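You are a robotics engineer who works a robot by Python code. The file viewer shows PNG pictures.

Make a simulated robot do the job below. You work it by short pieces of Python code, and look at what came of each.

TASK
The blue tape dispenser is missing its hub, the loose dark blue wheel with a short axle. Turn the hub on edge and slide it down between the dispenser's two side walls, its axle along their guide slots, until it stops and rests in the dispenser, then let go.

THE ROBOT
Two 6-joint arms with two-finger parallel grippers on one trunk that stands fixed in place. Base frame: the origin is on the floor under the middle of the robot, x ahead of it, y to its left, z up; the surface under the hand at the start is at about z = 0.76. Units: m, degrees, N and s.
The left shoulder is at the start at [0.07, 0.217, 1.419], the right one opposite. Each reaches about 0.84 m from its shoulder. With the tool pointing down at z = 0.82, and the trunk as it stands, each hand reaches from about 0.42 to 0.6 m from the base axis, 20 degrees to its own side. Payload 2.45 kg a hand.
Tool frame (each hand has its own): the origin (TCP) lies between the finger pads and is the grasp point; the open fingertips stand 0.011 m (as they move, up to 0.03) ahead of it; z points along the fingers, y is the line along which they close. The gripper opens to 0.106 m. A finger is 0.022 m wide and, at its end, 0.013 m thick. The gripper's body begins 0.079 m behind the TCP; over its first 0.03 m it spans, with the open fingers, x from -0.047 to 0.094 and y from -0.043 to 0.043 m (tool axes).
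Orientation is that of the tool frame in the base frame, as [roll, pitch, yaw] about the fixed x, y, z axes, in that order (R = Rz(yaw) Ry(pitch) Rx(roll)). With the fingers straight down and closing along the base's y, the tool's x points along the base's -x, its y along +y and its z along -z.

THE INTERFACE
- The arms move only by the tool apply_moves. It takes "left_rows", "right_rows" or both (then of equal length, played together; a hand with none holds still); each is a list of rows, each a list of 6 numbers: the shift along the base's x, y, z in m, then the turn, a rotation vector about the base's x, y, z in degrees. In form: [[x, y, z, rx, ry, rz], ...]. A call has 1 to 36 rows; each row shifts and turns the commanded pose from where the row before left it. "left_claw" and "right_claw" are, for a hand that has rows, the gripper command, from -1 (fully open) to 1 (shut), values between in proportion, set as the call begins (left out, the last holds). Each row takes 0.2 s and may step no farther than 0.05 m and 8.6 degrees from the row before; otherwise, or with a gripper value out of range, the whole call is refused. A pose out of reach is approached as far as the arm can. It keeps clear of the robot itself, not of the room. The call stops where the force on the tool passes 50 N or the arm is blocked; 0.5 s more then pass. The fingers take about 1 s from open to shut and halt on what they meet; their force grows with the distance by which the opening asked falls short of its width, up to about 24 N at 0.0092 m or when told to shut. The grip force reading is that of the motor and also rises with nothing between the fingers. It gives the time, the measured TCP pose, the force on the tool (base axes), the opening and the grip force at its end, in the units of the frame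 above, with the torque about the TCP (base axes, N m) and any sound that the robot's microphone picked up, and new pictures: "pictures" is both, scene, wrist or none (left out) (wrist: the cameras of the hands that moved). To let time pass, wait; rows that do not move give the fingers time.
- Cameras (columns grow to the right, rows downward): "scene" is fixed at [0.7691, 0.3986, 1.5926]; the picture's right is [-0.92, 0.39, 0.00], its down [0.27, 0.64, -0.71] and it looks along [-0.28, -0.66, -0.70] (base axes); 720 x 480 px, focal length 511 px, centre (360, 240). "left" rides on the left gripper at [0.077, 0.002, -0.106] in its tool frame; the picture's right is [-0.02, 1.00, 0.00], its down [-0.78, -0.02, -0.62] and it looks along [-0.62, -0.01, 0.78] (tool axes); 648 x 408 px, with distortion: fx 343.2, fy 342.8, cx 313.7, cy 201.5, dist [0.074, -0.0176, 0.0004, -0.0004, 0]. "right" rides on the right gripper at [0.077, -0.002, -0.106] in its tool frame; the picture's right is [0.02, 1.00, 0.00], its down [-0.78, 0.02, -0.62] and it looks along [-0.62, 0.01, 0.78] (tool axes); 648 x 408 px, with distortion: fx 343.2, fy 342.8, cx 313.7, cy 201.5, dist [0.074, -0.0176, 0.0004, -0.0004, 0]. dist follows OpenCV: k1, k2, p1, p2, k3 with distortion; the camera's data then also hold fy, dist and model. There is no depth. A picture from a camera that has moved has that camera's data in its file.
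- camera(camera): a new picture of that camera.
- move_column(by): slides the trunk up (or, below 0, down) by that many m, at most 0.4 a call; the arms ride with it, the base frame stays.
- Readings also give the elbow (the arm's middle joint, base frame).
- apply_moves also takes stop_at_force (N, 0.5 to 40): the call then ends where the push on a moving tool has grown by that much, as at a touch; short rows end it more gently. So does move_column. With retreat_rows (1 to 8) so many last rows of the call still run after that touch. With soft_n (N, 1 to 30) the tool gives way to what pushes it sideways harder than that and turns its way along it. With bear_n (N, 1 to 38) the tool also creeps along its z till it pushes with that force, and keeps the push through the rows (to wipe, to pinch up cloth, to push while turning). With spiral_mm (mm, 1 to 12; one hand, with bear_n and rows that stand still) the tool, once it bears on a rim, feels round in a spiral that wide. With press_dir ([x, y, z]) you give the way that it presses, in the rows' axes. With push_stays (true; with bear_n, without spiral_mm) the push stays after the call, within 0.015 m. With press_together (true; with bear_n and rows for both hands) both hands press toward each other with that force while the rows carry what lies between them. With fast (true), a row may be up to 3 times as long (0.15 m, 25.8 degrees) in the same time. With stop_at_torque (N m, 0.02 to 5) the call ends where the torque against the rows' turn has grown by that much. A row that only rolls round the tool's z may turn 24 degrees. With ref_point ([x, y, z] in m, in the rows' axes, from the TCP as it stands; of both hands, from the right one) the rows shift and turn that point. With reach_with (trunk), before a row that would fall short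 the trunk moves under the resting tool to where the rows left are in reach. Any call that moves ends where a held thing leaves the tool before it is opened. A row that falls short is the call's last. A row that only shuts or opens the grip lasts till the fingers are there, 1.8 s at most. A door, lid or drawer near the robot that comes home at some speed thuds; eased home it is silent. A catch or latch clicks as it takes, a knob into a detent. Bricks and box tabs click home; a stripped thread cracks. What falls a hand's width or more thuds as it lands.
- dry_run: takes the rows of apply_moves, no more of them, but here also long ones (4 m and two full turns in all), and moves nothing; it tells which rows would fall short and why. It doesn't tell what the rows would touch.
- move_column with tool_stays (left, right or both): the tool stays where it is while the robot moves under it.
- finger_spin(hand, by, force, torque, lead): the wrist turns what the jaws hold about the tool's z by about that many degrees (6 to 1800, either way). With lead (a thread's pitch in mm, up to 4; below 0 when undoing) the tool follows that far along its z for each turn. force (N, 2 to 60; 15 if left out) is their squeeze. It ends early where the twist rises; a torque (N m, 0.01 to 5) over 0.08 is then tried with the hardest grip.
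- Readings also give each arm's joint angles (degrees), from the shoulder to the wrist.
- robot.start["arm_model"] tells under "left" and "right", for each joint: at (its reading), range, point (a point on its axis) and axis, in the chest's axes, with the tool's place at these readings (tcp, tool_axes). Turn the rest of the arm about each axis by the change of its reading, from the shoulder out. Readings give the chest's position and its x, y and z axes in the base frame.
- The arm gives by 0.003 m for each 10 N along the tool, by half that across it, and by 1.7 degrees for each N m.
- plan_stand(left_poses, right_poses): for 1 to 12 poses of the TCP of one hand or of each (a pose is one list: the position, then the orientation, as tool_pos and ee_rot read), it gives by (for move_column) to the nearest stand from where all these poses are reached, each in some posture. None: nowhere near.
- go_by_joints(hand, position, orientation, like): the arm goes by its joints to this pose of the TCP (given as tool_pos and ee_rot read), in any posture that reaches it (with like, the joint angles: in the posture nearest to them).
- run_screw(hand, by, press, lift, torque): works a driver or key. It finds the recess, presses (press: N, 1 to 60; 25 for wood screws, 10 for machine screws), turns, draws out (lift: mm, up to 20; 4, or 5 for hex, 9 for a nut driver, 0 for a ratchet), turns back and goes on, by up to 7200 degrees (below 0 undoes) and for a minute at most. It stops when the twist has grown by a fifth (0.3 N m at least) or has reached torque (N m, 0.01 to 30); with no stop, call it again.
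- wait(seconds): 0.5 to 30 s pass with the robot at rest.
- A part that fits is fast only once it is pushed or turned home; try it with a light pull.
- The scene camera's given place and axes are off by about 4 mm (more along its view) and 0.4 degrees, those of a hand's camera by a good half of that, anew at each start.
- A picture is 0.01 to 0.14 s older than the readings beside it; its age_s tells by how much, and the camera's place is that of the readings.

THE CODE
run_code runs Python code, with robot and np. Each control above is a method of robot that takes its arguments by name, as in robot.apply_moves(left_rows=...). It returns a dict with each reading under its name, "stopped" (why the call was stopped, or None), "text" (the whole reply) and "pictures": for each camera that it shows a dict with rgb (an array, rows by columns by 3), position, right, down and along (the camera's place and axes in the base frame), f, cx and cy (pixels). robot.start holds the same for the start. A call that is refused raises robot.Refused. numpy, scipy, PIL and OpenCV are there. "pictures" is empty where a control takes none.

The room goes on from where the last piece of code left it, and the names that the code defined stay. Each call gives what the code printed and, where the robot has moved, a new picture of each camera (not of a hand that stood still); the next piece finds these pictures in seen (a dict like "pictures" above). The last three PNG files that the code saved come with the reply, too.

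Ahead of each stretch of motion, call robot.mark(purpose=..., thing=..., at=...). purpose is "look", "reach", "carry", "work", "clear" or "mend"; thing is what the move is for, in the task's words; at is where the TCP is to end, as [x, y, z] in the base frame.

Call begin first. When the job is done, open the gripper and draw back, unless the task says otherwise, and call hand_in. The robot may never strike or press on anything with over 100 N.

Request:
begin()

```text
The code runs in /workdir/runs/start0.
clock: 0.0
left_tool_pos: [0.5324, 0.2163, 1.0334]
left_ee_rot: [179.9, 0.0, -179.9]
left_force: [-0.7, 0.8, 0.6]
left_wrist_torque: [-0.02, -0.01, -0.03]
left_opening: 0.1061
left_finger_force: 0.0
left_joint angles: [24.2, 0.1, 0.0, 87.7, 0.1, -111.9, 0.0]
left_elbow: [0.2172, 0.2185, 1.158]
right_tool_pos: [0.3829, -0.4684, 1.0347]
right_ee_rot: [-180.0, -0.1, 179.8]
right_force: [-0.1, 0.4, 0.3]
right_wrist_torque: [0.02, -0.01, 0.02]
right_opening: 0.106
right_finger_force: 0.1
right_joint angles: [-23.2, 83.3, 0.0, 103.2, 77.9, -68.8, 14.2]
right_elbow: [0.0816, -0.5129, 1.376]
trunk travel left (down, up): [-0.891, 0.049]
chest position: [0.0031, -0.0018, 1.4176]
chest axes: [[1.0, 0.0, -0.0025], [0.0, 1.0, 0.0013], [0.0025, -0.0013, 1.0]]
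at 0 s; pictures: scene, right, left
```

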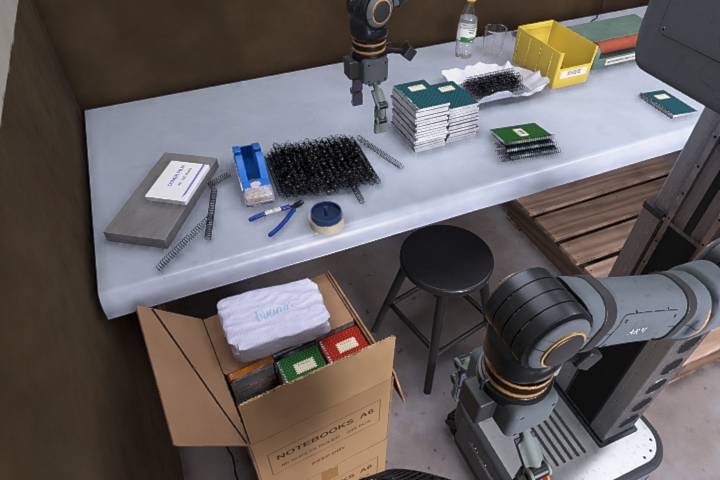

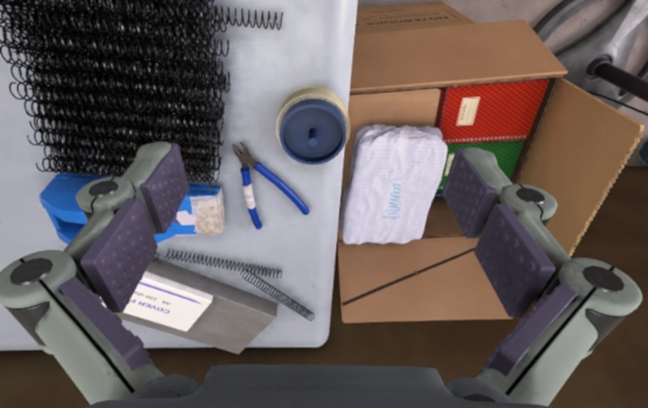

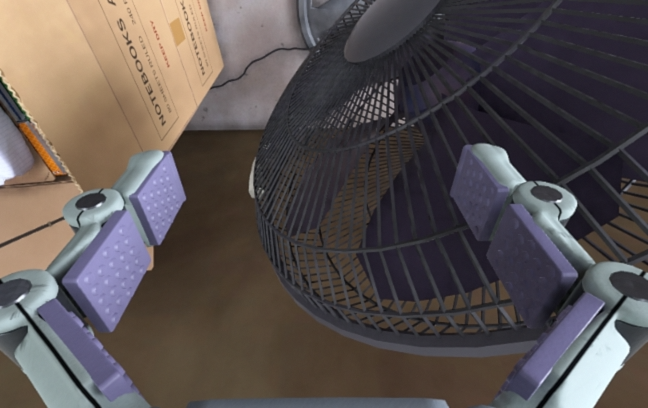

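```python
from PIL import Image
import cv2
S=robot.start
print(S.keys())
for k,p in S['pictures'].items():
    print(k,{a:b for a,b in p.items() if a!='rgb'})
print(S['arm_model'])
def crop(p,box,sc,name):
    im=Image.fromarray(np.asarray(p['rgb']).astype(np.uint8)).crop(box)
    im=im.resize((im.width*sc,im.height*sc),Image.BICUBIC); im.save(name)
crop(S['pictures']['scene'],(210,120,370,250),6,'a.png')
crop(S['pictures']['right'],(20,60,380,280),3,'b.png')
```

```text
dict_keys(['stopped', 'text', 'clock', 'left_tool_pos', 'left_ee_rot', 'left_force', 'left_wrist_torque', 'left_opening', 'left_finger_force', 'left_joint angles', 'left_elbow', 'right_tool_pos', 'right_ee_rot', 'right_force', 'right_wrist_torque', 'right_opening', 'right_finger_force', 'right_joint angles', 'right_elbow', 'trunk travel left (down, up)', 'chest position', 'chest axes', 'pictures', 'arm_model'])
scene {'position': array([0.7691, 0.3986, 1.5926]), 'right': array([-0.9211,  0.3894,  0.    ]), 'down': array([ 0.2724,  0.6444, -0.7145]), 'along': array([-0.2782, -0.6581, -0.6996]), 'f': 511.4, 'cx': 360.0, 'cy': 240.0, 'age_s': 0.021}
right {'position': array([ 0.3074, -0.4686,  1.1404]), 'right': array([-2.130e-02,  9.998e-01, -2.000e-04]), 'down': array([0.7837, 0.0168, 0.621 ]), 'along': array([ 0.6208,  0.0131, -0.7839]), 'f': 343.2, 'cx': 313.7, 'cy': 201.5, 'fy': 342.8, 'dist': array([ 0.074 , -0.0176,  0.0004, -0.0004,  0.    ]), 'model': 'radial', 'age_s': 0.026}
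left {'position': array([0.4545, 0.2173, 1.1396]), 'right': array([2.100e-02, 9.998e-01, 3.000e-04]), 'down': array([ 0.7845, -0.0166,  0.6199]), 'along': array([ 0.6198, -0.0128, -0.7847]), 'f': 343.2, 'cx': 313.7, 'cy': 201.5, 'fy': 342.8, 'dist': array([ 0.074 , -0.0176,  0.0004, -0.0004,  0.    ]), 'model': 'radial', 'age_s': 0.035}
{'left': {'at': [24.21, 0.06, 0.0, 87.73, 0.07, -111.86, 0.0], 'range': [[-66.0, 170.0], [-23.0, 147.0], [0.0, 0.0], [2.0, 144.0], [-164.0, 164.0], [-115.0, 55.0], [-172.0, 172.0]], 'point': [[0.0664, 0.1495, 0.0004], [0.0664, 0.2185, 0.0003], [0.1032, 0.2185, -0.081], [0.2161, 0.2184, -0.2586], [0.3228, 0.2185, -0.2472], [0.526, 0.2186, -0.1648], [0.5262, 0.2185, -0.2198]], 'axis': [[0.0, -1.0, 0.0013], [0.911, 0.0005, 0.4124], [0.0, 0.0, 0.0], [0.0004, -1.0, 0.0004], [-0.9266, -0.0005, -0.376], [0.0, -1.0, 0.0014], [-0.004, 0.0014, 1.0]], 'slides': [False, False, False, False, False, False, False], 'tcp': [0.5268, 0.2183, -0.3818], 'tool_axes': [[-1.0, 0.0, -0.004], [0.0, 1.0, -0.0014], [0.004, -0.0014, -1.0]]}, 'right': {'at': [-23.25, 83.32, 0.0, 103.24, 77.91, -68.84, 14.22], 'range': [[-66.0, 170.0], [-23.0, 147.0], [0.0, 0.0], [2.0, 144.0], [-164.0, 164.0], [-115.0, 55.0], [-172.0, 172.0]], 'point': [[0.0664, -0.1459, 0.0008], [0.0664, -0.2149, 0.0009], [0.0623, -0.3036, -0.0086], [0.08, -0.5105, -0.0422], [0.1784, -0.5157, -0.0848], [0.377, -0.4659, -0.1632], [0.3772, -0.466, -0.2182]], 'axis': [[0.0, -1.0, 0.0013], [-0.9198, 0.0005, 0.3924], [0.0, 0.0, 0.0], [0.3897, -0.1152, 0.9137], [0.9058, 0.227, -0.3577], [0.2442, -0.9697, 0.0029], [0.0041, -0.0019, -1.0]], 'slides': [False, False, False, False, False, False, False], 'tcp': [0.3779, -0.4663, -0.3802], 'tool_axes': [[-1.0, 0.0015, -0.0041], [0.0015, 1.0, -0.0019], [0.0041, -0.0019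, -1.0]]}}
at 0 s; pictures: a.png, b.png
```

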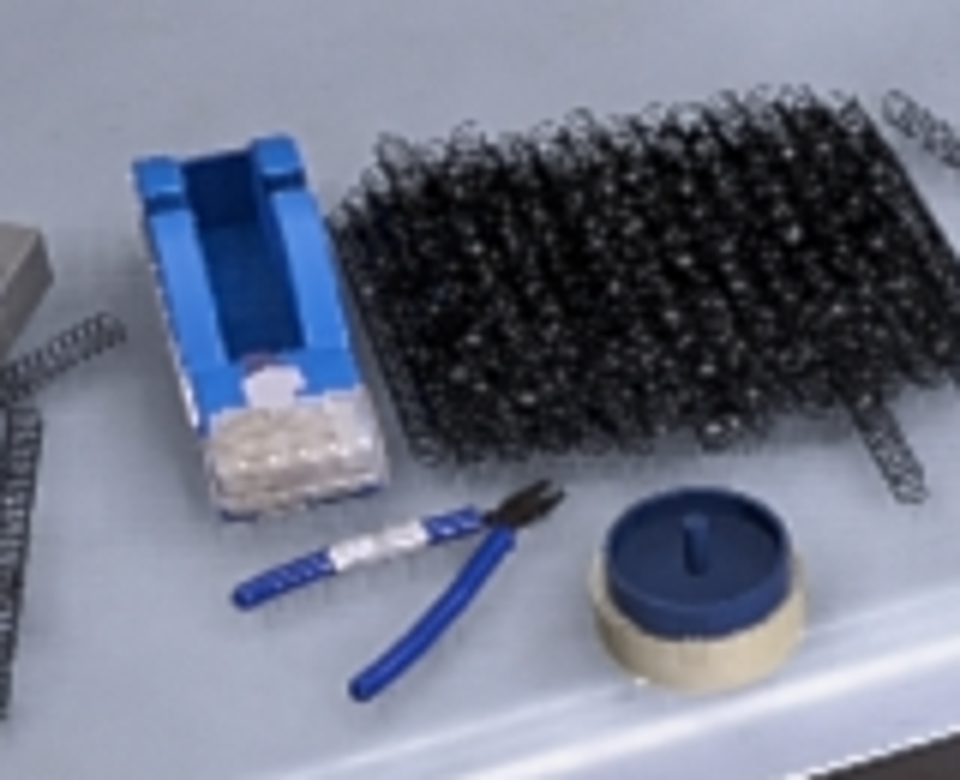

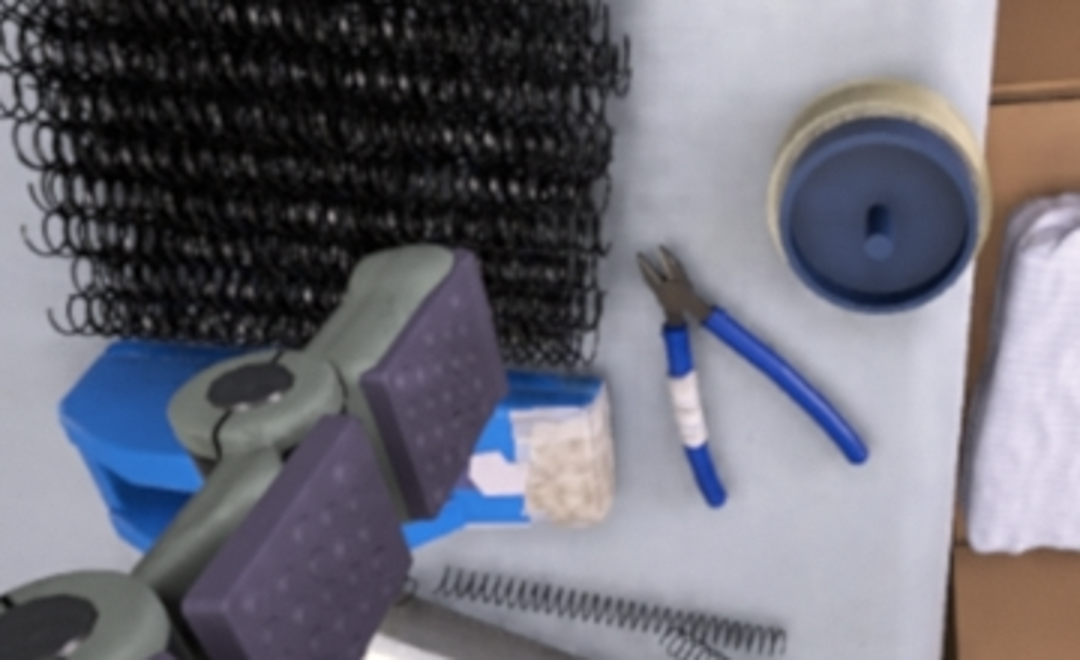

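```python
from scipy.spatial.transform import Rotation as Rot
def Kof(p): return np.array([[p['f'],0,p['cx']],[0,p.get('fy',p['f']),p['cy']],[0,0,1.]])
def Dof(p): return np.array(p.get('dist',np.zeros(5)),float)
def Rof(p): return np.array([p['right'],p['down'],p['along']],float)
def ray(p,uv):
    n=cv2.undistortPoints(np.array([[uv]],float),Kof(p),Dof(p))[0,0]
    d=Rof(p).T@np.array([n[0],n[1],1]); return np.array(p['position'],float),d/np.linalg.norm(d)
def onz(p,uv,z):
    o,d=ray(p,uv); return o+d*(z-o[2])/d[2]
def proj(p,X):
    X=np.atleast_2d(X).astype(float); c=(X-p['position'])@Rof(p).T
    return cv2.projectPoints(c,np.zeros(3),np.zeros(3),Kof(p),Dof(p))[0][:,0]
def tri(*obs):
    A=np.zeros((3,3));b=np.zeros(3)
    for p,uv in obs:
        o,d=ray(p,uv);M=np.eye(3)-np.outer(d,d);A+=M;b+=M@o
    X=np.linalg.solve(A,b)
    return X.round(4),[ (proj(p,X)[0]-uv).round(1) for p,uv in obs]
sc0=S['pictures']['scene'];r0=S['pictures']['right']
A=lambda x,y:(210+x/6-.5,120+y/6-.5)
B=lambda x,y:(20+x/3-.5,60+y/3-.5)
print('axle top',tri((sc0,A(695,520)),(r0,B(879,246))))
print('axle base',tri((sc0,A(697,566)),(r0,B(879,215))))
print('rim ctr',tri((sc0,A(697,550)),(r0,B(879,224))))
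print('plier end1',tri((sc0,A(240,598)),(r0,B(716,498))))
print('plier end2',tri((sc0,A(360,688)),(r0,B(858,455))))
print('plier pivot',tri((sc0,A(515,510)),(r0,B(676,297))))
print('disp white',tri((sc0,A(273,385)),(r0,B(497,474))))
print('disp front',tri((sc0,A(295,445)),(r0,B(568,470))))
for z in (0.80,0.81,0.82):
    print(z,onz(r0,B(781,222),z),onz(r0,B(978,222),z),onz(r0,B(879,312),z),onz(r0,B(879,133),z))
crop(sc0,(222,135,282,215),14,'a.png')
crop(sc0,(300,192,355,242),16,'b.png')
crop(r0,(268,78,358,173),10,'c.png')
```

```text
axle top (array([ 0.4879, -0.4678,  0.8127]), [array([1.1, 0.6]), array([-1.6,  2.2])])
axle base (array([ 0.488 , -0.468 ,  0.7887]), [array([1.2, 0.6]), array([-1.6,  2.2])])
rim ctr (array([ 0.4876, -0.468 ,  0.7969]), [array([1.2, 0.6]), array([-1.7,  2.3])])
plier end1 (array([ 0.656 , -0.5458,  0.7645]), [array([1.1, 1. ]), array([-1.5,  1.9])])
plier end2 (array([ 0.6258, -0.4757,  0.7656]), [array([1.2, 0.9]), array([-1.5,  1.9])])
plier pivot (array([ 0.5384, -0.5524,  0.7676]), [array([1. , 0.7]), array([-1.4,  1.9])])
disp white (array([ 0.615 , -0.6349,  0.7954]), [array([1. , 1.1]), array([-1.9,  2.1])])
disp front (array([ 0.616 , -0.6045,  0.7884]), [array([0.4, 0.5]), array([-0.8,  0.9])])
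0.8 [ 0.48309441 -0.5018341   0.8       ] [ 0.48154328 -0.43025628  0.8       ] [ 0.52060472 -0.46550569  0.8       ] [ 0.44883181 -0.46686396  0.8       ]
0.81 [ 0.477933   -0.50085777  0.81      ] [ 0.47642744 -0.43138272  0.81      ] [ 0.51434136 -0.46559659  0.81      ] [ 0.44467694 -0.46691496  0.81      ]
0.82 [ 0.47277159 -0.49988145  0.82      ] [ 0.4713116  -0.43250915  0.82      ] [ 0.508078   -0.46568749  0.82      ] [ 0.44052207 -0.46696596  0.82      ]
at 0 s; pictures: a.png, b.png, c.png
```

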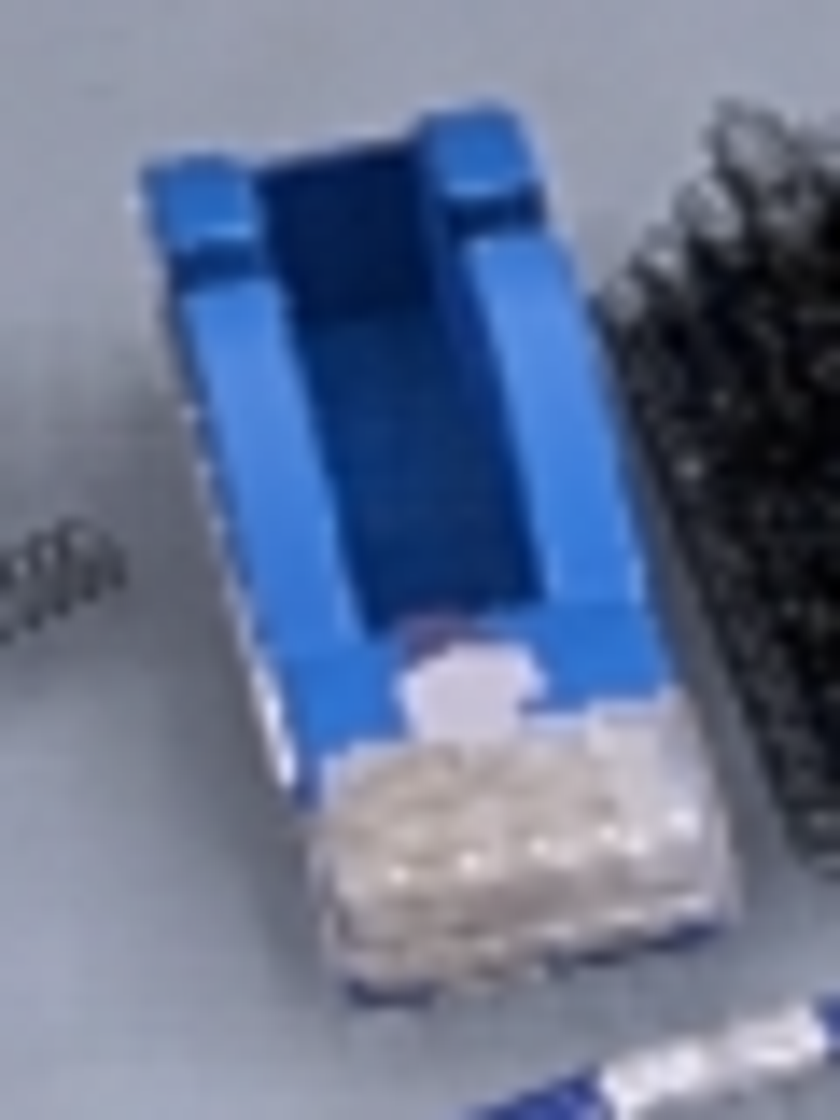

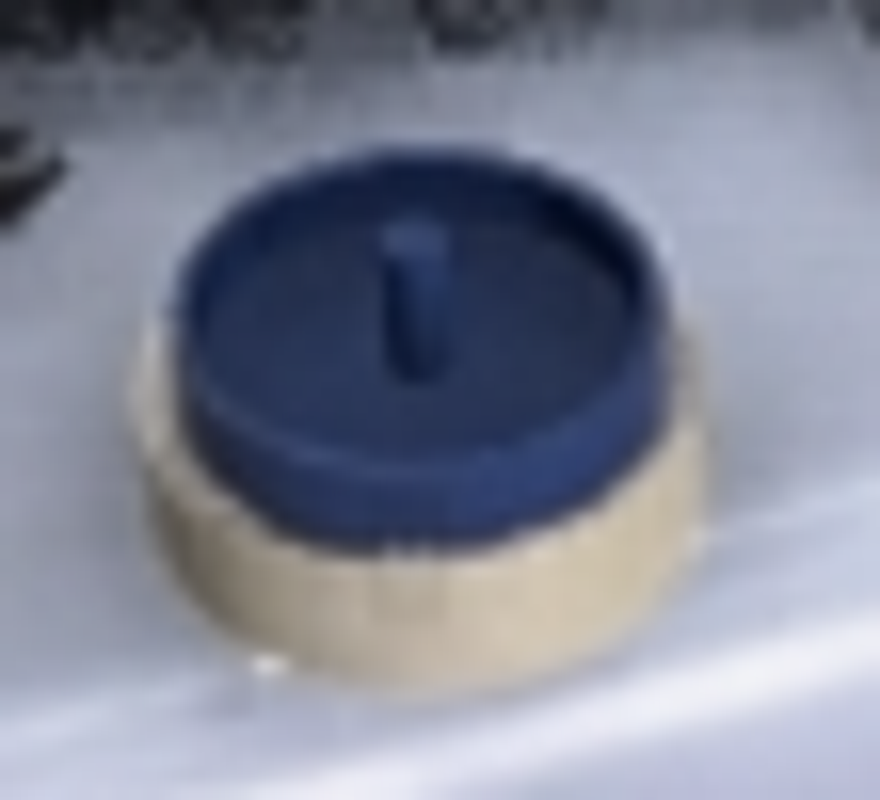

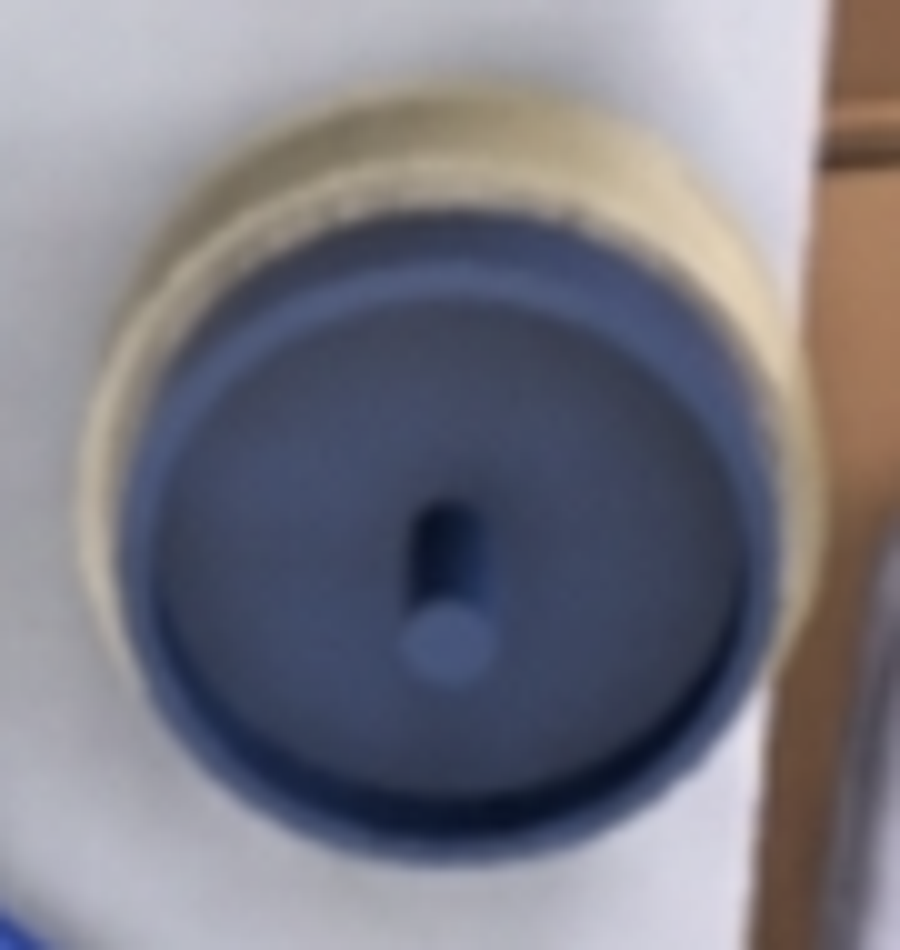

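```python
crop(r0,(30,160,130,260),10,'a.png')
C=lambda x,y:(222+x/14-.5,135+y/14-.5)
for z in (0.82,0.83,0.84,0.85,0.86):
    print(z,[onz(sc0,C(*q),z).round(3)[:2] for q in [(175,290),(283,278),(468,240),(548,230),(145,165),(510,105)]])
    print('   ',[onz(r0,B(*q),z).round(3)[:2] for q in [(60,410),(75,445),(110,520),(125,545)]])
print('bundle',tri((sc0,(273,312)),(r0,(395,186))))
print('label red',tri((sc0,(346,344)),(r0,(468,110))))
print('table edge',onz(r0,(356,10),.76),onz(r0,(338,240),.76),onz(r0,(330,330),.76))
print('flap',tri((sc0,(136,306)),(r0,(342,322))),tri((sc0,(173,445)),(r0,(642,126))),tri((sc0,(395,335)),(r0,(566,72))))
crop(sc0,(120,200,480,480),3,'b.png')
crop(sc0,(325,0,435,145),7,'c.png')
```

```text
0.82 [array([ 0.641, -0.746]), array([ 0.622, -0.742]), array([ 0.587, -0.74 ]), array([ 0.572, -0.738]), array([ 0.637, -0.789]), array([ 0.568, -0.781])]
    [array([ 0.56 , -0.774]), array([ 0.577, -0.776]), array([ 0.617, -0.781]), array([ 0.632, -0.781])]
0.83 [array([ 0.643, -0.731]), array([ 0.623, -0.727]), array([ 0.589, -0.726]), array([ 0.575, -0.723]), array([ 0.639, -0.773]), array([ 0.57 , -0.766])]
    [array([ 0.552, -0.765]), array([ 0.569, -0.767]), array([ 0.608, -0.771]), array([ 0.622, -0.771])]
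0.84 [array([ 0.644, -0.716]), array([ 0.625, -0.712]), array([ 0.591, -0.711]), array([ 0.577, -0.708]), array([ 0.64 , -0.758]), array([ 0.573, -0.751])]
    [array([ 0.544, -0.755]), array([ 0.56 , -0.757]), array([ 0.598, -0.761]), array([ 0.612, -0.761])]
0.85 [array([ 0.646, -0.701]), array([ 0.627, -0.698]), array([ 0.594, -0.696]), array([ 0.58 , -0.694]), array([ 0.642, -0.742]), array([ 0.576, -0.735])]
    [array([ 0.536, -0.745]), array([ 0.552, -0.748]), array([ 0.588, -0.751]), array([ 0.601, -0.752])]
0.86 [array([ 0.648, -0.687]), array([ 0.629, -0.683]), array([ 0.596, -0.681]), array([ 0.582, -0.679]), array([ 0.644, -0.727]), array([ 0.578, -0.72 ])]
    [array([ 0.528, -0.736]), array([ 0.543, -0.738]), array([ 0.579, -0.742]), array([ 0.591, -0.742])]
bundle (array([ 0.6631, -0.3279,  0.6612]), [array([5.3, 2.3]), array([-4.6,  6. ])])
label red (array([ 0.5367, -0.2208,  0.6151]), [array([2. , 0.4]), array([-2.1,  2.5])])
table edge [ 0.37148497 -0.42638098  0.76      ] [ 0.68403086 -0.42296512  0.76      ] [ 0.93315465 -0.42297445  0.76      ]
flap (array([ 0.9396, -0.3993,  0.7411]), [array([1.1, 1. ]), array([-0.9,  1.3])]) (array([ 0.7238, -0.0208,  0.7109]), [array([118.3,  -8.8]), array([-69.1, 115.2])]) (array([ 0.4522, -0.1533,  0.6928]), [array([1.4, 0.1]), array([-2.3,  2.2])])
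at 0 s; pictures: a.png, b.png, c.png
```

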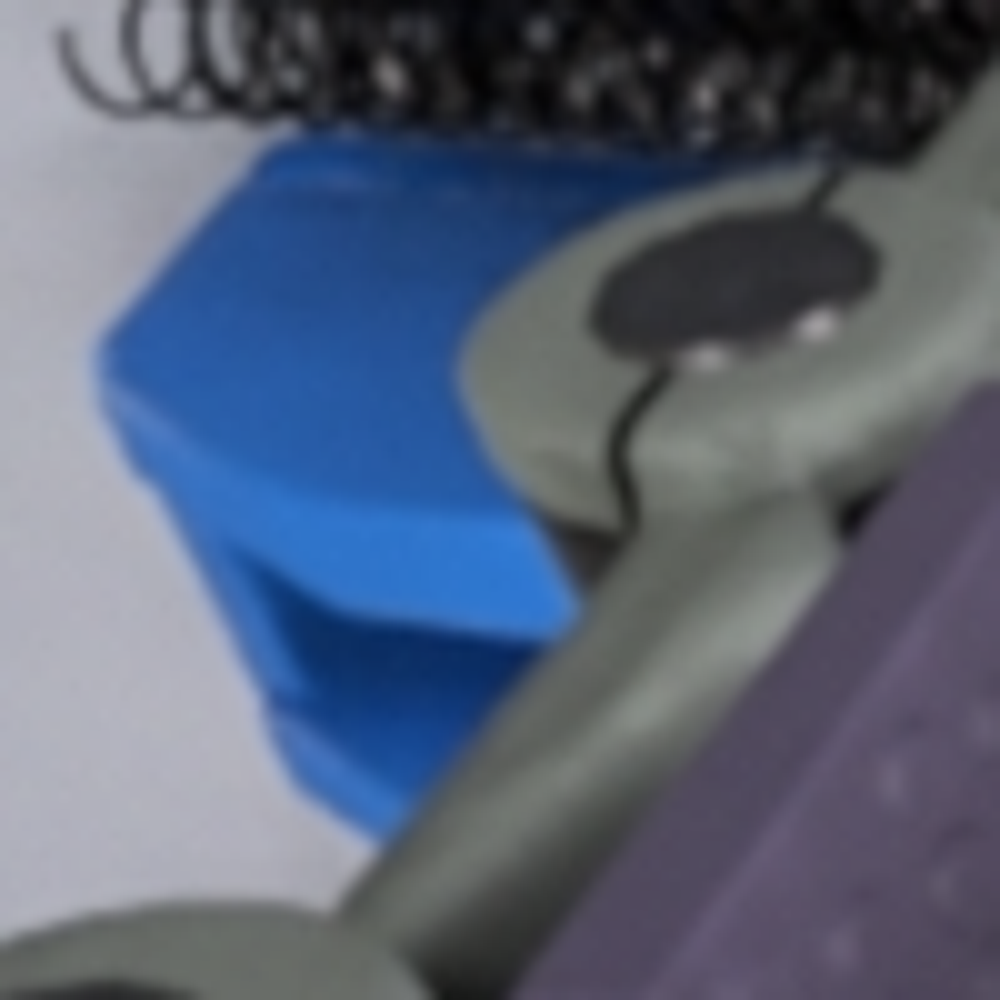

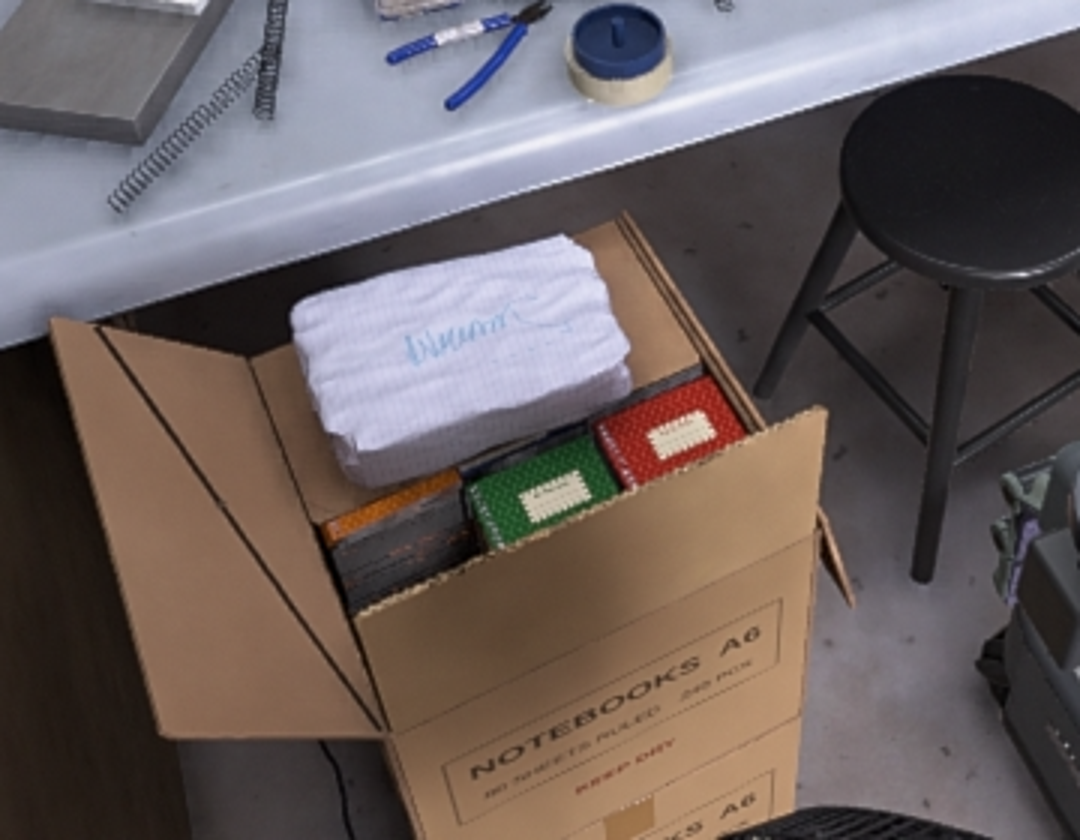

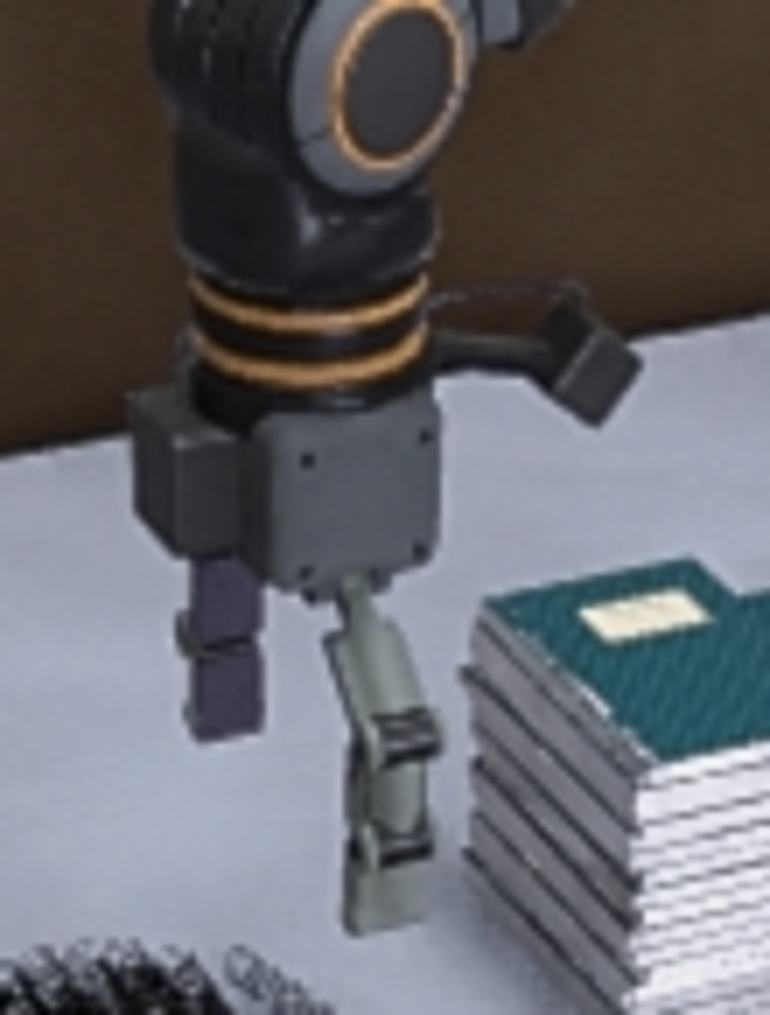

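```python
def Rfinal(phi,th,flip=False,yaw=0):
    p,t=np.radians([phi,th])
    u=np.array([0,-np.sin(t),-np.cos(t)]);a=np.array([1.,0,0])
    z=np.cos(p)*u+np.sin(p)*a
    x=-np.cos(p)*a+np.sin(p)*u
    if flip:x=-x
    return Rot.from_euler('z',yaw,degrees=True).as_matrix()@np.array([x,np.cross(z,x),z]).T
def eul(R): return [float(v) for v in Rot.from_matrix(R).as_euler('xyz',degrees=True)]
for phi in (0,10,20,30,45,60):
    for th in (0,15,25,35,45,60,75):
        R=Rfinal(phi,th)
        P=np.array([0.608,-0.725,0.815])-0.012*R[:,2]
        try:
            r=robot.plan_stand(right_poses=[list(map(float,P))+eul(R)])
            print(phi,th,r['text'][:200].replace('\n',' | '))
        except Exception as e: print(phi,th,e)
```

```text
0 0 by: None
0 15 by: None
0 25 by: None
0 35 by: None
0 45 by: None
0 60 by: None
0 75 by: None
10 0 by: None
10 15 by: None
10 25 by: None
10 35 by: None
10 45 by: None
10 60 by: -0.5
10 75 by: -0.5
20 0 by: None
20 15 by: None
20 25 by: None
20 35 by: None
20 45 by: -0.4
20 60 by: -0.5
20 75 by: -0.5
30 0 by: None
30 15 by: None
30 25 by: None
30 35 by: -0.4
30 45 by: -0.4
30 60 by: -0.5
30 75 by: -0.5
45 0 by: None
45 15 by: None
45 25 by: -0.4
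45 35 by: -0.4
45 45 by: -0.5
45 60 by: -0.5
45 75 by: -0.5
60 0 by: None
60 15 by: -0.5
60 25 by: -0.5
60 35 by: -0.5
60 45 by: -0.5
60 60 by: -0.5
60 75 by: -0.5
at 0 s; pictures: scene
```

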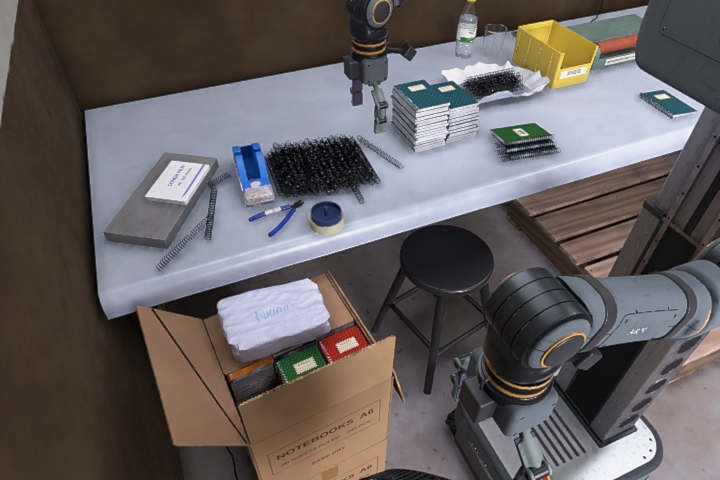

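```python
def avgpic(cam,n=8):
    ps=[robot.camera(camera=cam)['pictures'][cam] for i in range(n)]
    p=dict(ps[0]);p['rgb']=np.mean([np.asarray(q['rgb'],float) for q in ps],0)
    print('noise',np.std([np.asarray(q['rgb'],float) for q in ps],0).mean())
    return p
sc0=avgpic('scene',6)
def enh(p,box,sc,name,g=0.6,ch=None,lo=0,hi=255):
    a=np.asarray(p['rgb'],np.float32)[box[1]:box[3],box[0]:box[2]]
    if ch is not None:a=a[...,ch]
    a=cv2.resize(a,None,fx=sc,fy=sc,interpolation=cv2.INTER_CUBIC)
    a=(np.clip((a-lo)/(hi-lo),0,1)**g*255).astype(np.uint8)
    if name: Image.fromarray(a).save(name)
    return a
enh(sc0,(222,135,282,215),14,'a.png',g=0.8,ch=2,lo=50,hi=230)
print(np.round(sc0['rgb'][142:182,232:268,2]).astype(int)[::1].tolist()[0])
AM=S['arm_model']
def fk(q,side='right',dz=0,full=False):
    m=AM[side];R=np.eye(3);t=np.zeros(3);pts=[]
    for i in range(7):
        p=np.array(m['point'][i]);a=np.array(m['axis'][i])
        pts.append(R@p+t)
        if i==2:continue
        Ri=Rot.from_rotvec(a/np.linalg.norm(a)*np.radians(q[i]-m['at'][i])).as_matrix()
        t=t+R@(p-Ri@p);R=R@Ri
    Cc=np.array(S['chest axes']).T;c=np.array(S['chest position'])+[0,0,dz]
    P=Cc@(R@np.array(m['tcp'])+t)+c;RR=Cc@R@np.array(m['tool_axes']).T
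    if full:return P,RR,np.array(pts)@Cc.T+c
    return P,RR
print(fk(S['right_joint angles'],full=True));print(fk(S['left_joint angles'],'left'))
l0=S['pictures']['left']
for z in (0.6,0.7,0.8,0.9): print(z,onz(sc0,(405,470),z).round(3),onz(l0,(395,25),z).round(3),onz(l0,(254,190),z).round(3),onz(l0,(480,355),z).round(3))
```

```text
noise 0.6631149369000341
[172, 171, 171, 171, 171, 171, 171, 171, 170, 170, 170, 171, 172, 174, 174, 175, 175, 175, 178, 184, 191, 197, 192, 184, 174, 174, 187, 186, 177, 172, 172, 172, 173, 173, 174, 175]
(array([ 0.38050476, -0.46780521,  1.03600374]), array([[-1.00000609e+00,  1.85835433e-03,  3.10759057e-03],
       [ 1.86770923e-03,  1.00000190e+00, -5.41993318e-04],
       [-3.10574666e-03, -5.42357679e-04, -1.00000920e+00]]), array([[ 0.069502  , -0.14770104,  1.41804433],
       [ 0.06950224, -0.21670117,  1.41805463],
       [ 0.06537468, -0.30538517,  1.40841752],
       [ 0.08299183, -0.51223302,  1.37445332],
       [ 0.18131519, -0.51745179,  1.3316781 ],
       [ 0.37982011, -0.4676999 ,  1.25300573],
       [ 0.37996553, -0.46772519,  1.19800526]]))
(array([0.52866201, 0.21726663, 1.03452439]), array([[-1.00001112e+00, -9.49262254e-05,  1.03761004e-04],
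       [-8.60713931e-05,  1.00000182e+00,  5.07674070e-05],
       [-1.03765524e-04,  5.07576473e-05, -1.00001294e+00]]))
0.6 [0.539 0.074 0.6  ] [0.567 0.329 0.6  ] [0.85  0.093 0.6  ] [1.473 0.691 0.6  ]
0.7 [0.562 0.107 0.7  ] [0.546 0.309 0.7  ] [0.776 0.116 0.7  ] [1.285 0.603 0.7  ]
0.8 [0.585 0.139 0.8  ] [0.525 0.288 0.8  ] [0.703 0.139 0.8  ] [1.096 0.515 0.8  ]
0.9 [0.608 0.172 0.9  ] [0.504 0.267 0.9  ] [0.63  0.162 0.9  ] [0.907 0.428 0.9  ]
at 0 s; pictures: a.png
```

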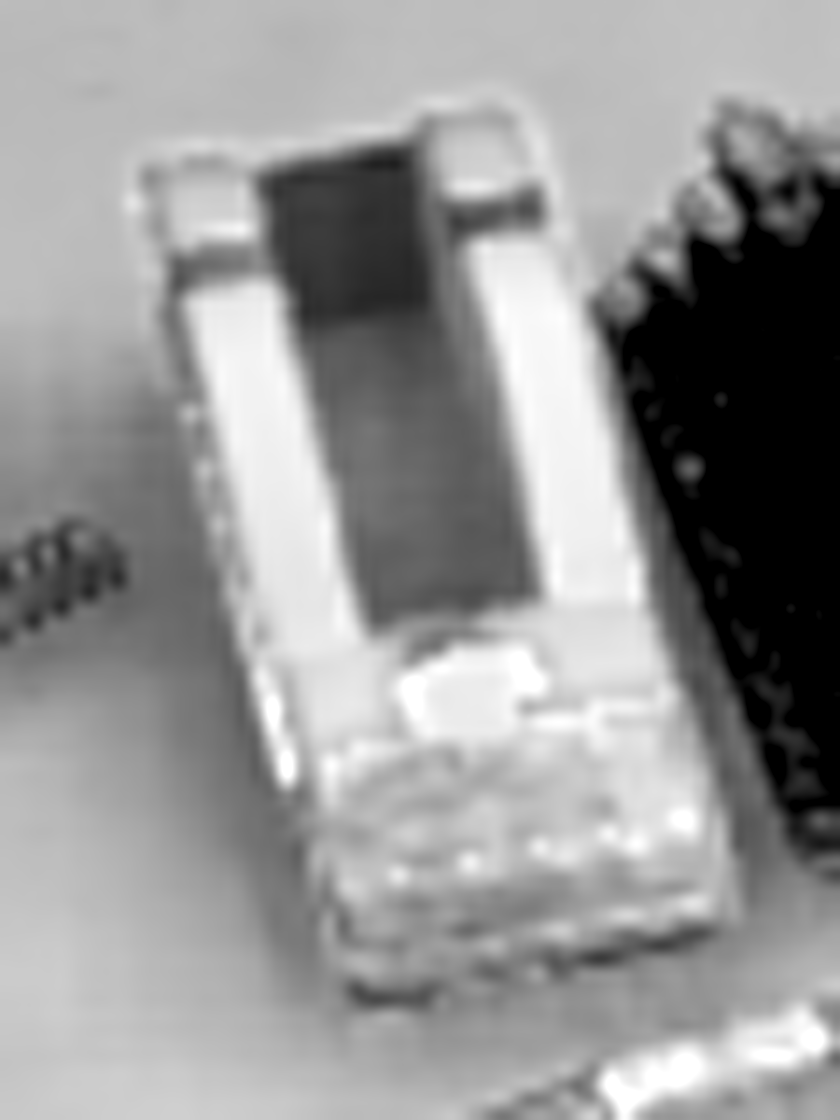

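```python
from scipy.optimize import least_squares
from scipy.spatial.transform import Slerp, RotationSpline
from scipy.interpolate import CubicSpline
def RofE(e): return Rot.from_euler('xyz',e,degrees=True).as_matrix()
cmd={s:(np.array(S[s+'_tool_pos']),RofE(S[s+'_ee_rot'])) for s in('left','right')}
def poses_to_rows(P0,R0,poses):
    rows=[]
    for P,R in poses:
        rows.append([float(v) for v in list(P-P0)+list(Rot.from_matrix(R@R0.T).as_rotvec(degrees=True))]);P0,R0=P,R
    return rows
def ease(n):
    if n<4:return np.arange(1,n+1)/n
    w=np.ones(n);w[0]=w[-1]=0.4
    if n>6:w[1]=w[-2]=0.8
    return np.cumsum(w)/w.sum()
def line(P0,R0,P1,R1,n):
    sl=Slerp([0,1],Rot.from_matrix([R0,R1]))
    return [(P0+(np.array(P1)-P0)*s,sl(min(s,1)).as_matrix()) for s in ease(n)]
def ik(P,R,q0,dz=0,side='right'):
    idx=[0,1,3,4,5,6];rg=np.array(AM[side]['range'])[idx]
    def f(x):
        q=np.zeros(7);q[idx]=x;p,r=fk(q,side,dz)
        return np.r_[(p-P)*1000,Rot.from_matrix(r@R.T).as_rotvec(degrees=True)*3]
    s=least_squares(f,np.clip(np.array(q0,float)[idx],rg[:,0]+.01,rg[:,1]-.01),bounds=(rg[:,0],rg[:,1]))
    q=np.zeros(7);q[idx]=s.x;return q,np.linalg.norm(s.fun)
Rdown=np.diag([-1.,1,-1])
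def rz(a):return Rot.from_euler('z',a,degrees=True).as_matrix()
def ry(a):return Rot.from_euler('y',a,degrees=True).as_matrix()
def rx(a):return Rot.from_euler('x',a,degrees=True).as_matrix()
Pl=np.array([0.48,-0.605,0.95]);Rl=rz(-34)@ry(-22)@Rdown
rr=poses_to_rows(*cmd['right'],line(*cmd['right'],Pl,Rl,7))
PL=np.array([0.36,0.216,1.02])
lr=poses_to_rows(*cmd['left'],line(*cmd['left'],PL,cmd['left'][1],7))
print(robot.dry_run(right_rows=rr,left_rows=lr)['text'])
q,e=ik(Pl,Rl,S['right_joint angles']);print(q.round(),e,fk(q,full=True)[2].round(3))
q,e=ik(PL,cmd['left'][1],S['left_joint angles'],side='left');print(q.round(),e,fk(q,'left',full=True)[2].round(3))
```

```text
left hand would fall short: row 4, 6 (row 4: joint 5 at its end (1 is at the shoulder); short by 0.031 m and 0.0 degrees; no clear posture reaches the last pose from here; it does with the tool turned by [-15.0, 0.0, 0.0] degrees about the base axes; with reach_with the robot looks for a place from which the rows are in reach)
[  6.  48.   0.  66.  42. -59.  18.] 1.1569065037901092e-13 [[ 0.07  -0.148  1.418]
 [ 0.069 -0.217  1.418]
 [ 0.076 -0.283  1.359]
 [ 0.121 -0.439  1.225]
 [ 0.208 -0.492  1.189]
 [ 0.413 -0.56   1.151]
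 [ 0.43  -0.571  1.1  ]]
[  -9.   -1.    0.  125.   -1. -115.   -0.] 4.0039905474557935 [[0.07  0.148 1.418]
 [0.069 0.217 1.418]
 [0.056 0.216 1.33 ]
 [0.053 0.214 1.119]
 [0.159 0.214 1.138]
 [0.356 0.215 1.235]
 [0.357 0.216 1.18 ]]
at 0 s; pictures: scene
```

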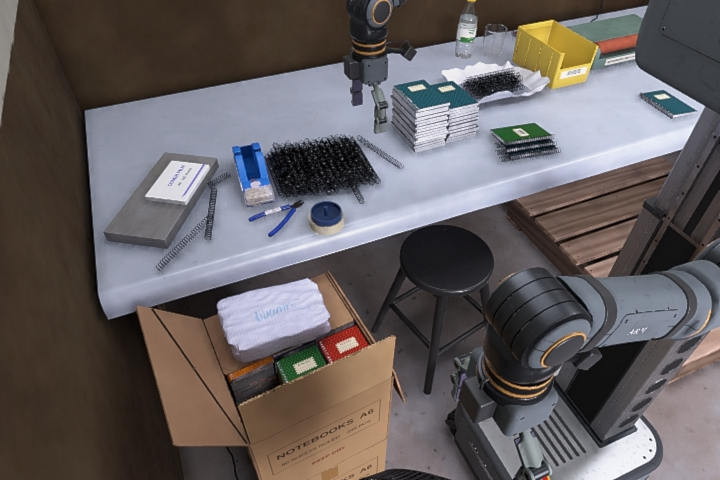

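```python
last=S
def brief(r,side='right'):
    print('stopped',r['stopped'],'| pos',r[side+'_tool_pos'],'rot',r[side+'_ee_rot'],'F',r[side+'_force'],'T',r[side+'_wrist_torque'],'open',r[side+'_opening'],'grip',r[side+'_finger_force'],'q',r[side+'_joint angles'],'elbow',r[side+'_elbow'],'chest',r['chest position'])
def go(right=None,left=None,**kw):
    global last
    a={}
    if right is not None:a['right_rows']=poses_to_rows(*cmd['right'],right)
    if left is not None:a['left_rows']=poses_to_rows(*cmd['left'],left)
    r=robot.apply_moves(**a,**kw);last=r
    for s,ps in(('right',right),('left',left)):
        if ps is not None:
            cmd[s]=ps[-1] if r['stopped'] is None else (np.array(r[s+'_tool_pos']),RofE(r[s+'_ee_rot']))
    print(r['text']);return r
robot.mark(purpose='look',thing="tape dispenser's guide slots",at=Pl.tolist())
go(right=line(*cmd['right'],Pl,Rl,7))
r1=avgpic('right',6)
```

```text
clock: 2.2
left_tool_pos: [0.5322, 0.2168, 1.0337]
left_ee_rot: [179.9, 0.0, -179.9]
left_force: [0.0, -0.2, 0.7]
left_wrist_torque: [0.01, 0.01, 0.0]
left_opening: 0.1061
left_finger_force: 0.1
left_joint angles: [24.2, 0.1, 0.0, 87.8, 0.0, -112.0, 0.0]
left_elbow: [0.2172, 0.2185, 1.158]
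right_tool_pos: [0.4794, -0.6055, 0.9504]
right_ee_rot: [-179.9, 21.9, 146.1]
right_force: [-0.1, -0.3, 0.7]
right_wrist_torque: [0.0, 0.0, -0.01]
right_opening: 0.106
right_finger_force: 0.1
right_joint angles: [5.1, 49.4, 0.0, 66.9, 43.0, -59.0, 18.8]
right_elbow: [0.1168, -0.4452, 1.2265]
right joints allow a turn about the tool's z of: [150.0, -190.0]
trunk travel left (down, up): [-0.891, 0.049]
chest position: [0.0033, -0.0018, 1.4175]
chest axes: [[1.0, 0.0001, -0.0026], [-0.0001, 1.0, 0.0013], [0.0026, -0.0013, 1.0]]
noise 5.17481772164277
at 2 s; pictures: scene, right
```

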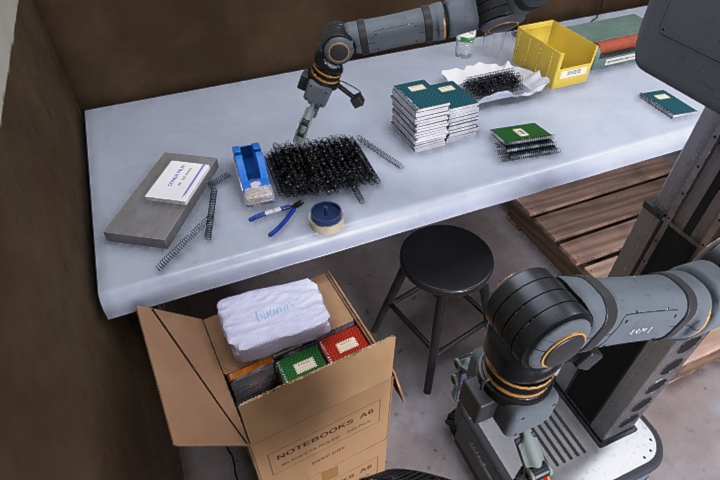

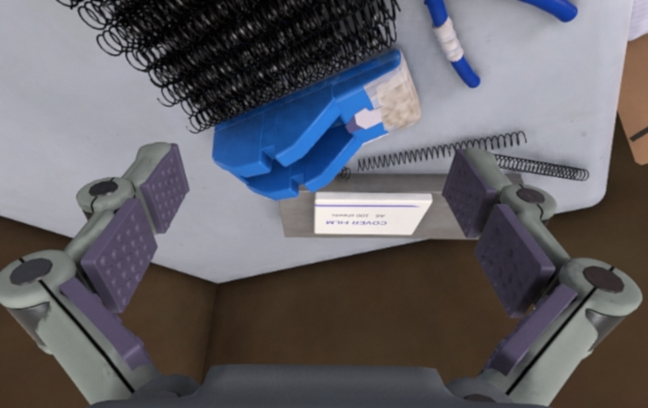

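```python
r1=avgpic('right',8)
print({a:b for a,b in r1.items() if a!='rgb'})
enh(r1,(200,40,430,215),5,'a.png',g=0.8)
enh(r1,(205,95,375,210),7,'b.png',g=1,ch=2,lo=40,hi=230)
```

```text
noise 5.297458487972396
{'position': array([ 0.3881, -0.5453,  1.0192]), 'right': array([ 0.5414,  0.8408, -0.0092]), 'down': array([ 0.4217, -0.262 ,  0.8681]), 'along': array([ 0.7274, -0.4738, -0.4963]), 'f': 343.2, 'cx': 313.7, 'cy': 201.5, 'fy': 342.8, 'dist': array([ 0.074 , -0.0176,  0.0004, -0.0004,  0.    ]), 'model': 'radial', 'age_s': 0.033}
at 2 s; pictures: a.png, b.png
```

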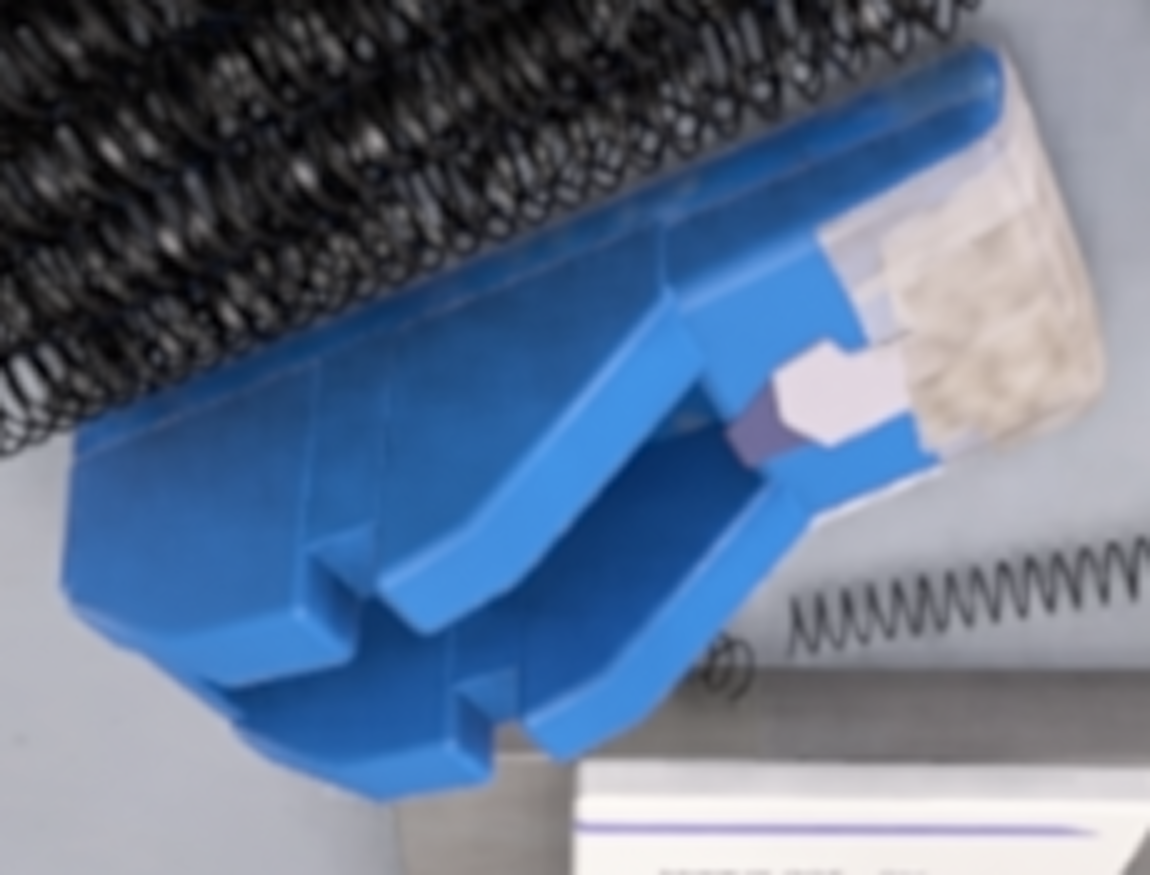

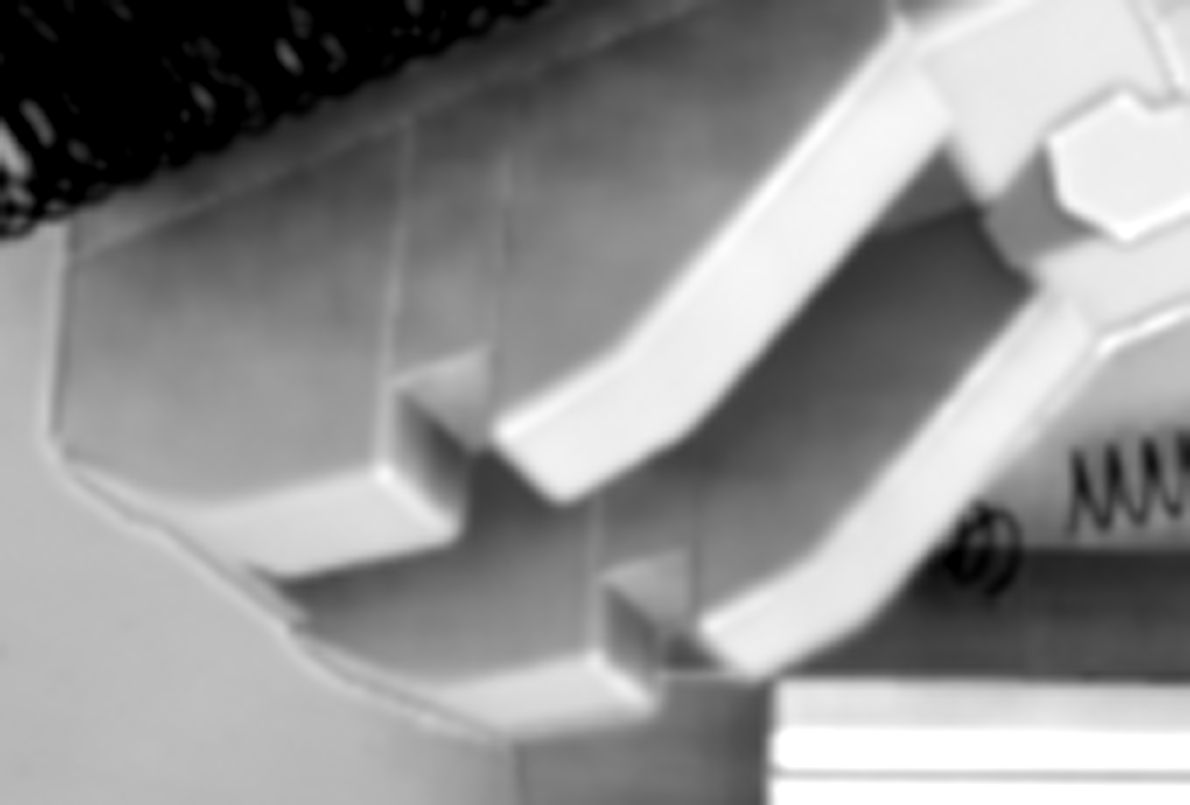

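```python
enh(r0,(165,175,275,245),10,'a.png',g=0.9)
enh(r1,(325,40,490,150),7,'b.png',g=0.9)
enh(r0,(30,160,130,260),10,'c.png',g=1,ch=2,lo=40,hi=230)
```

```text
at 2 s; pictures: a.png, b.png, c.png
```

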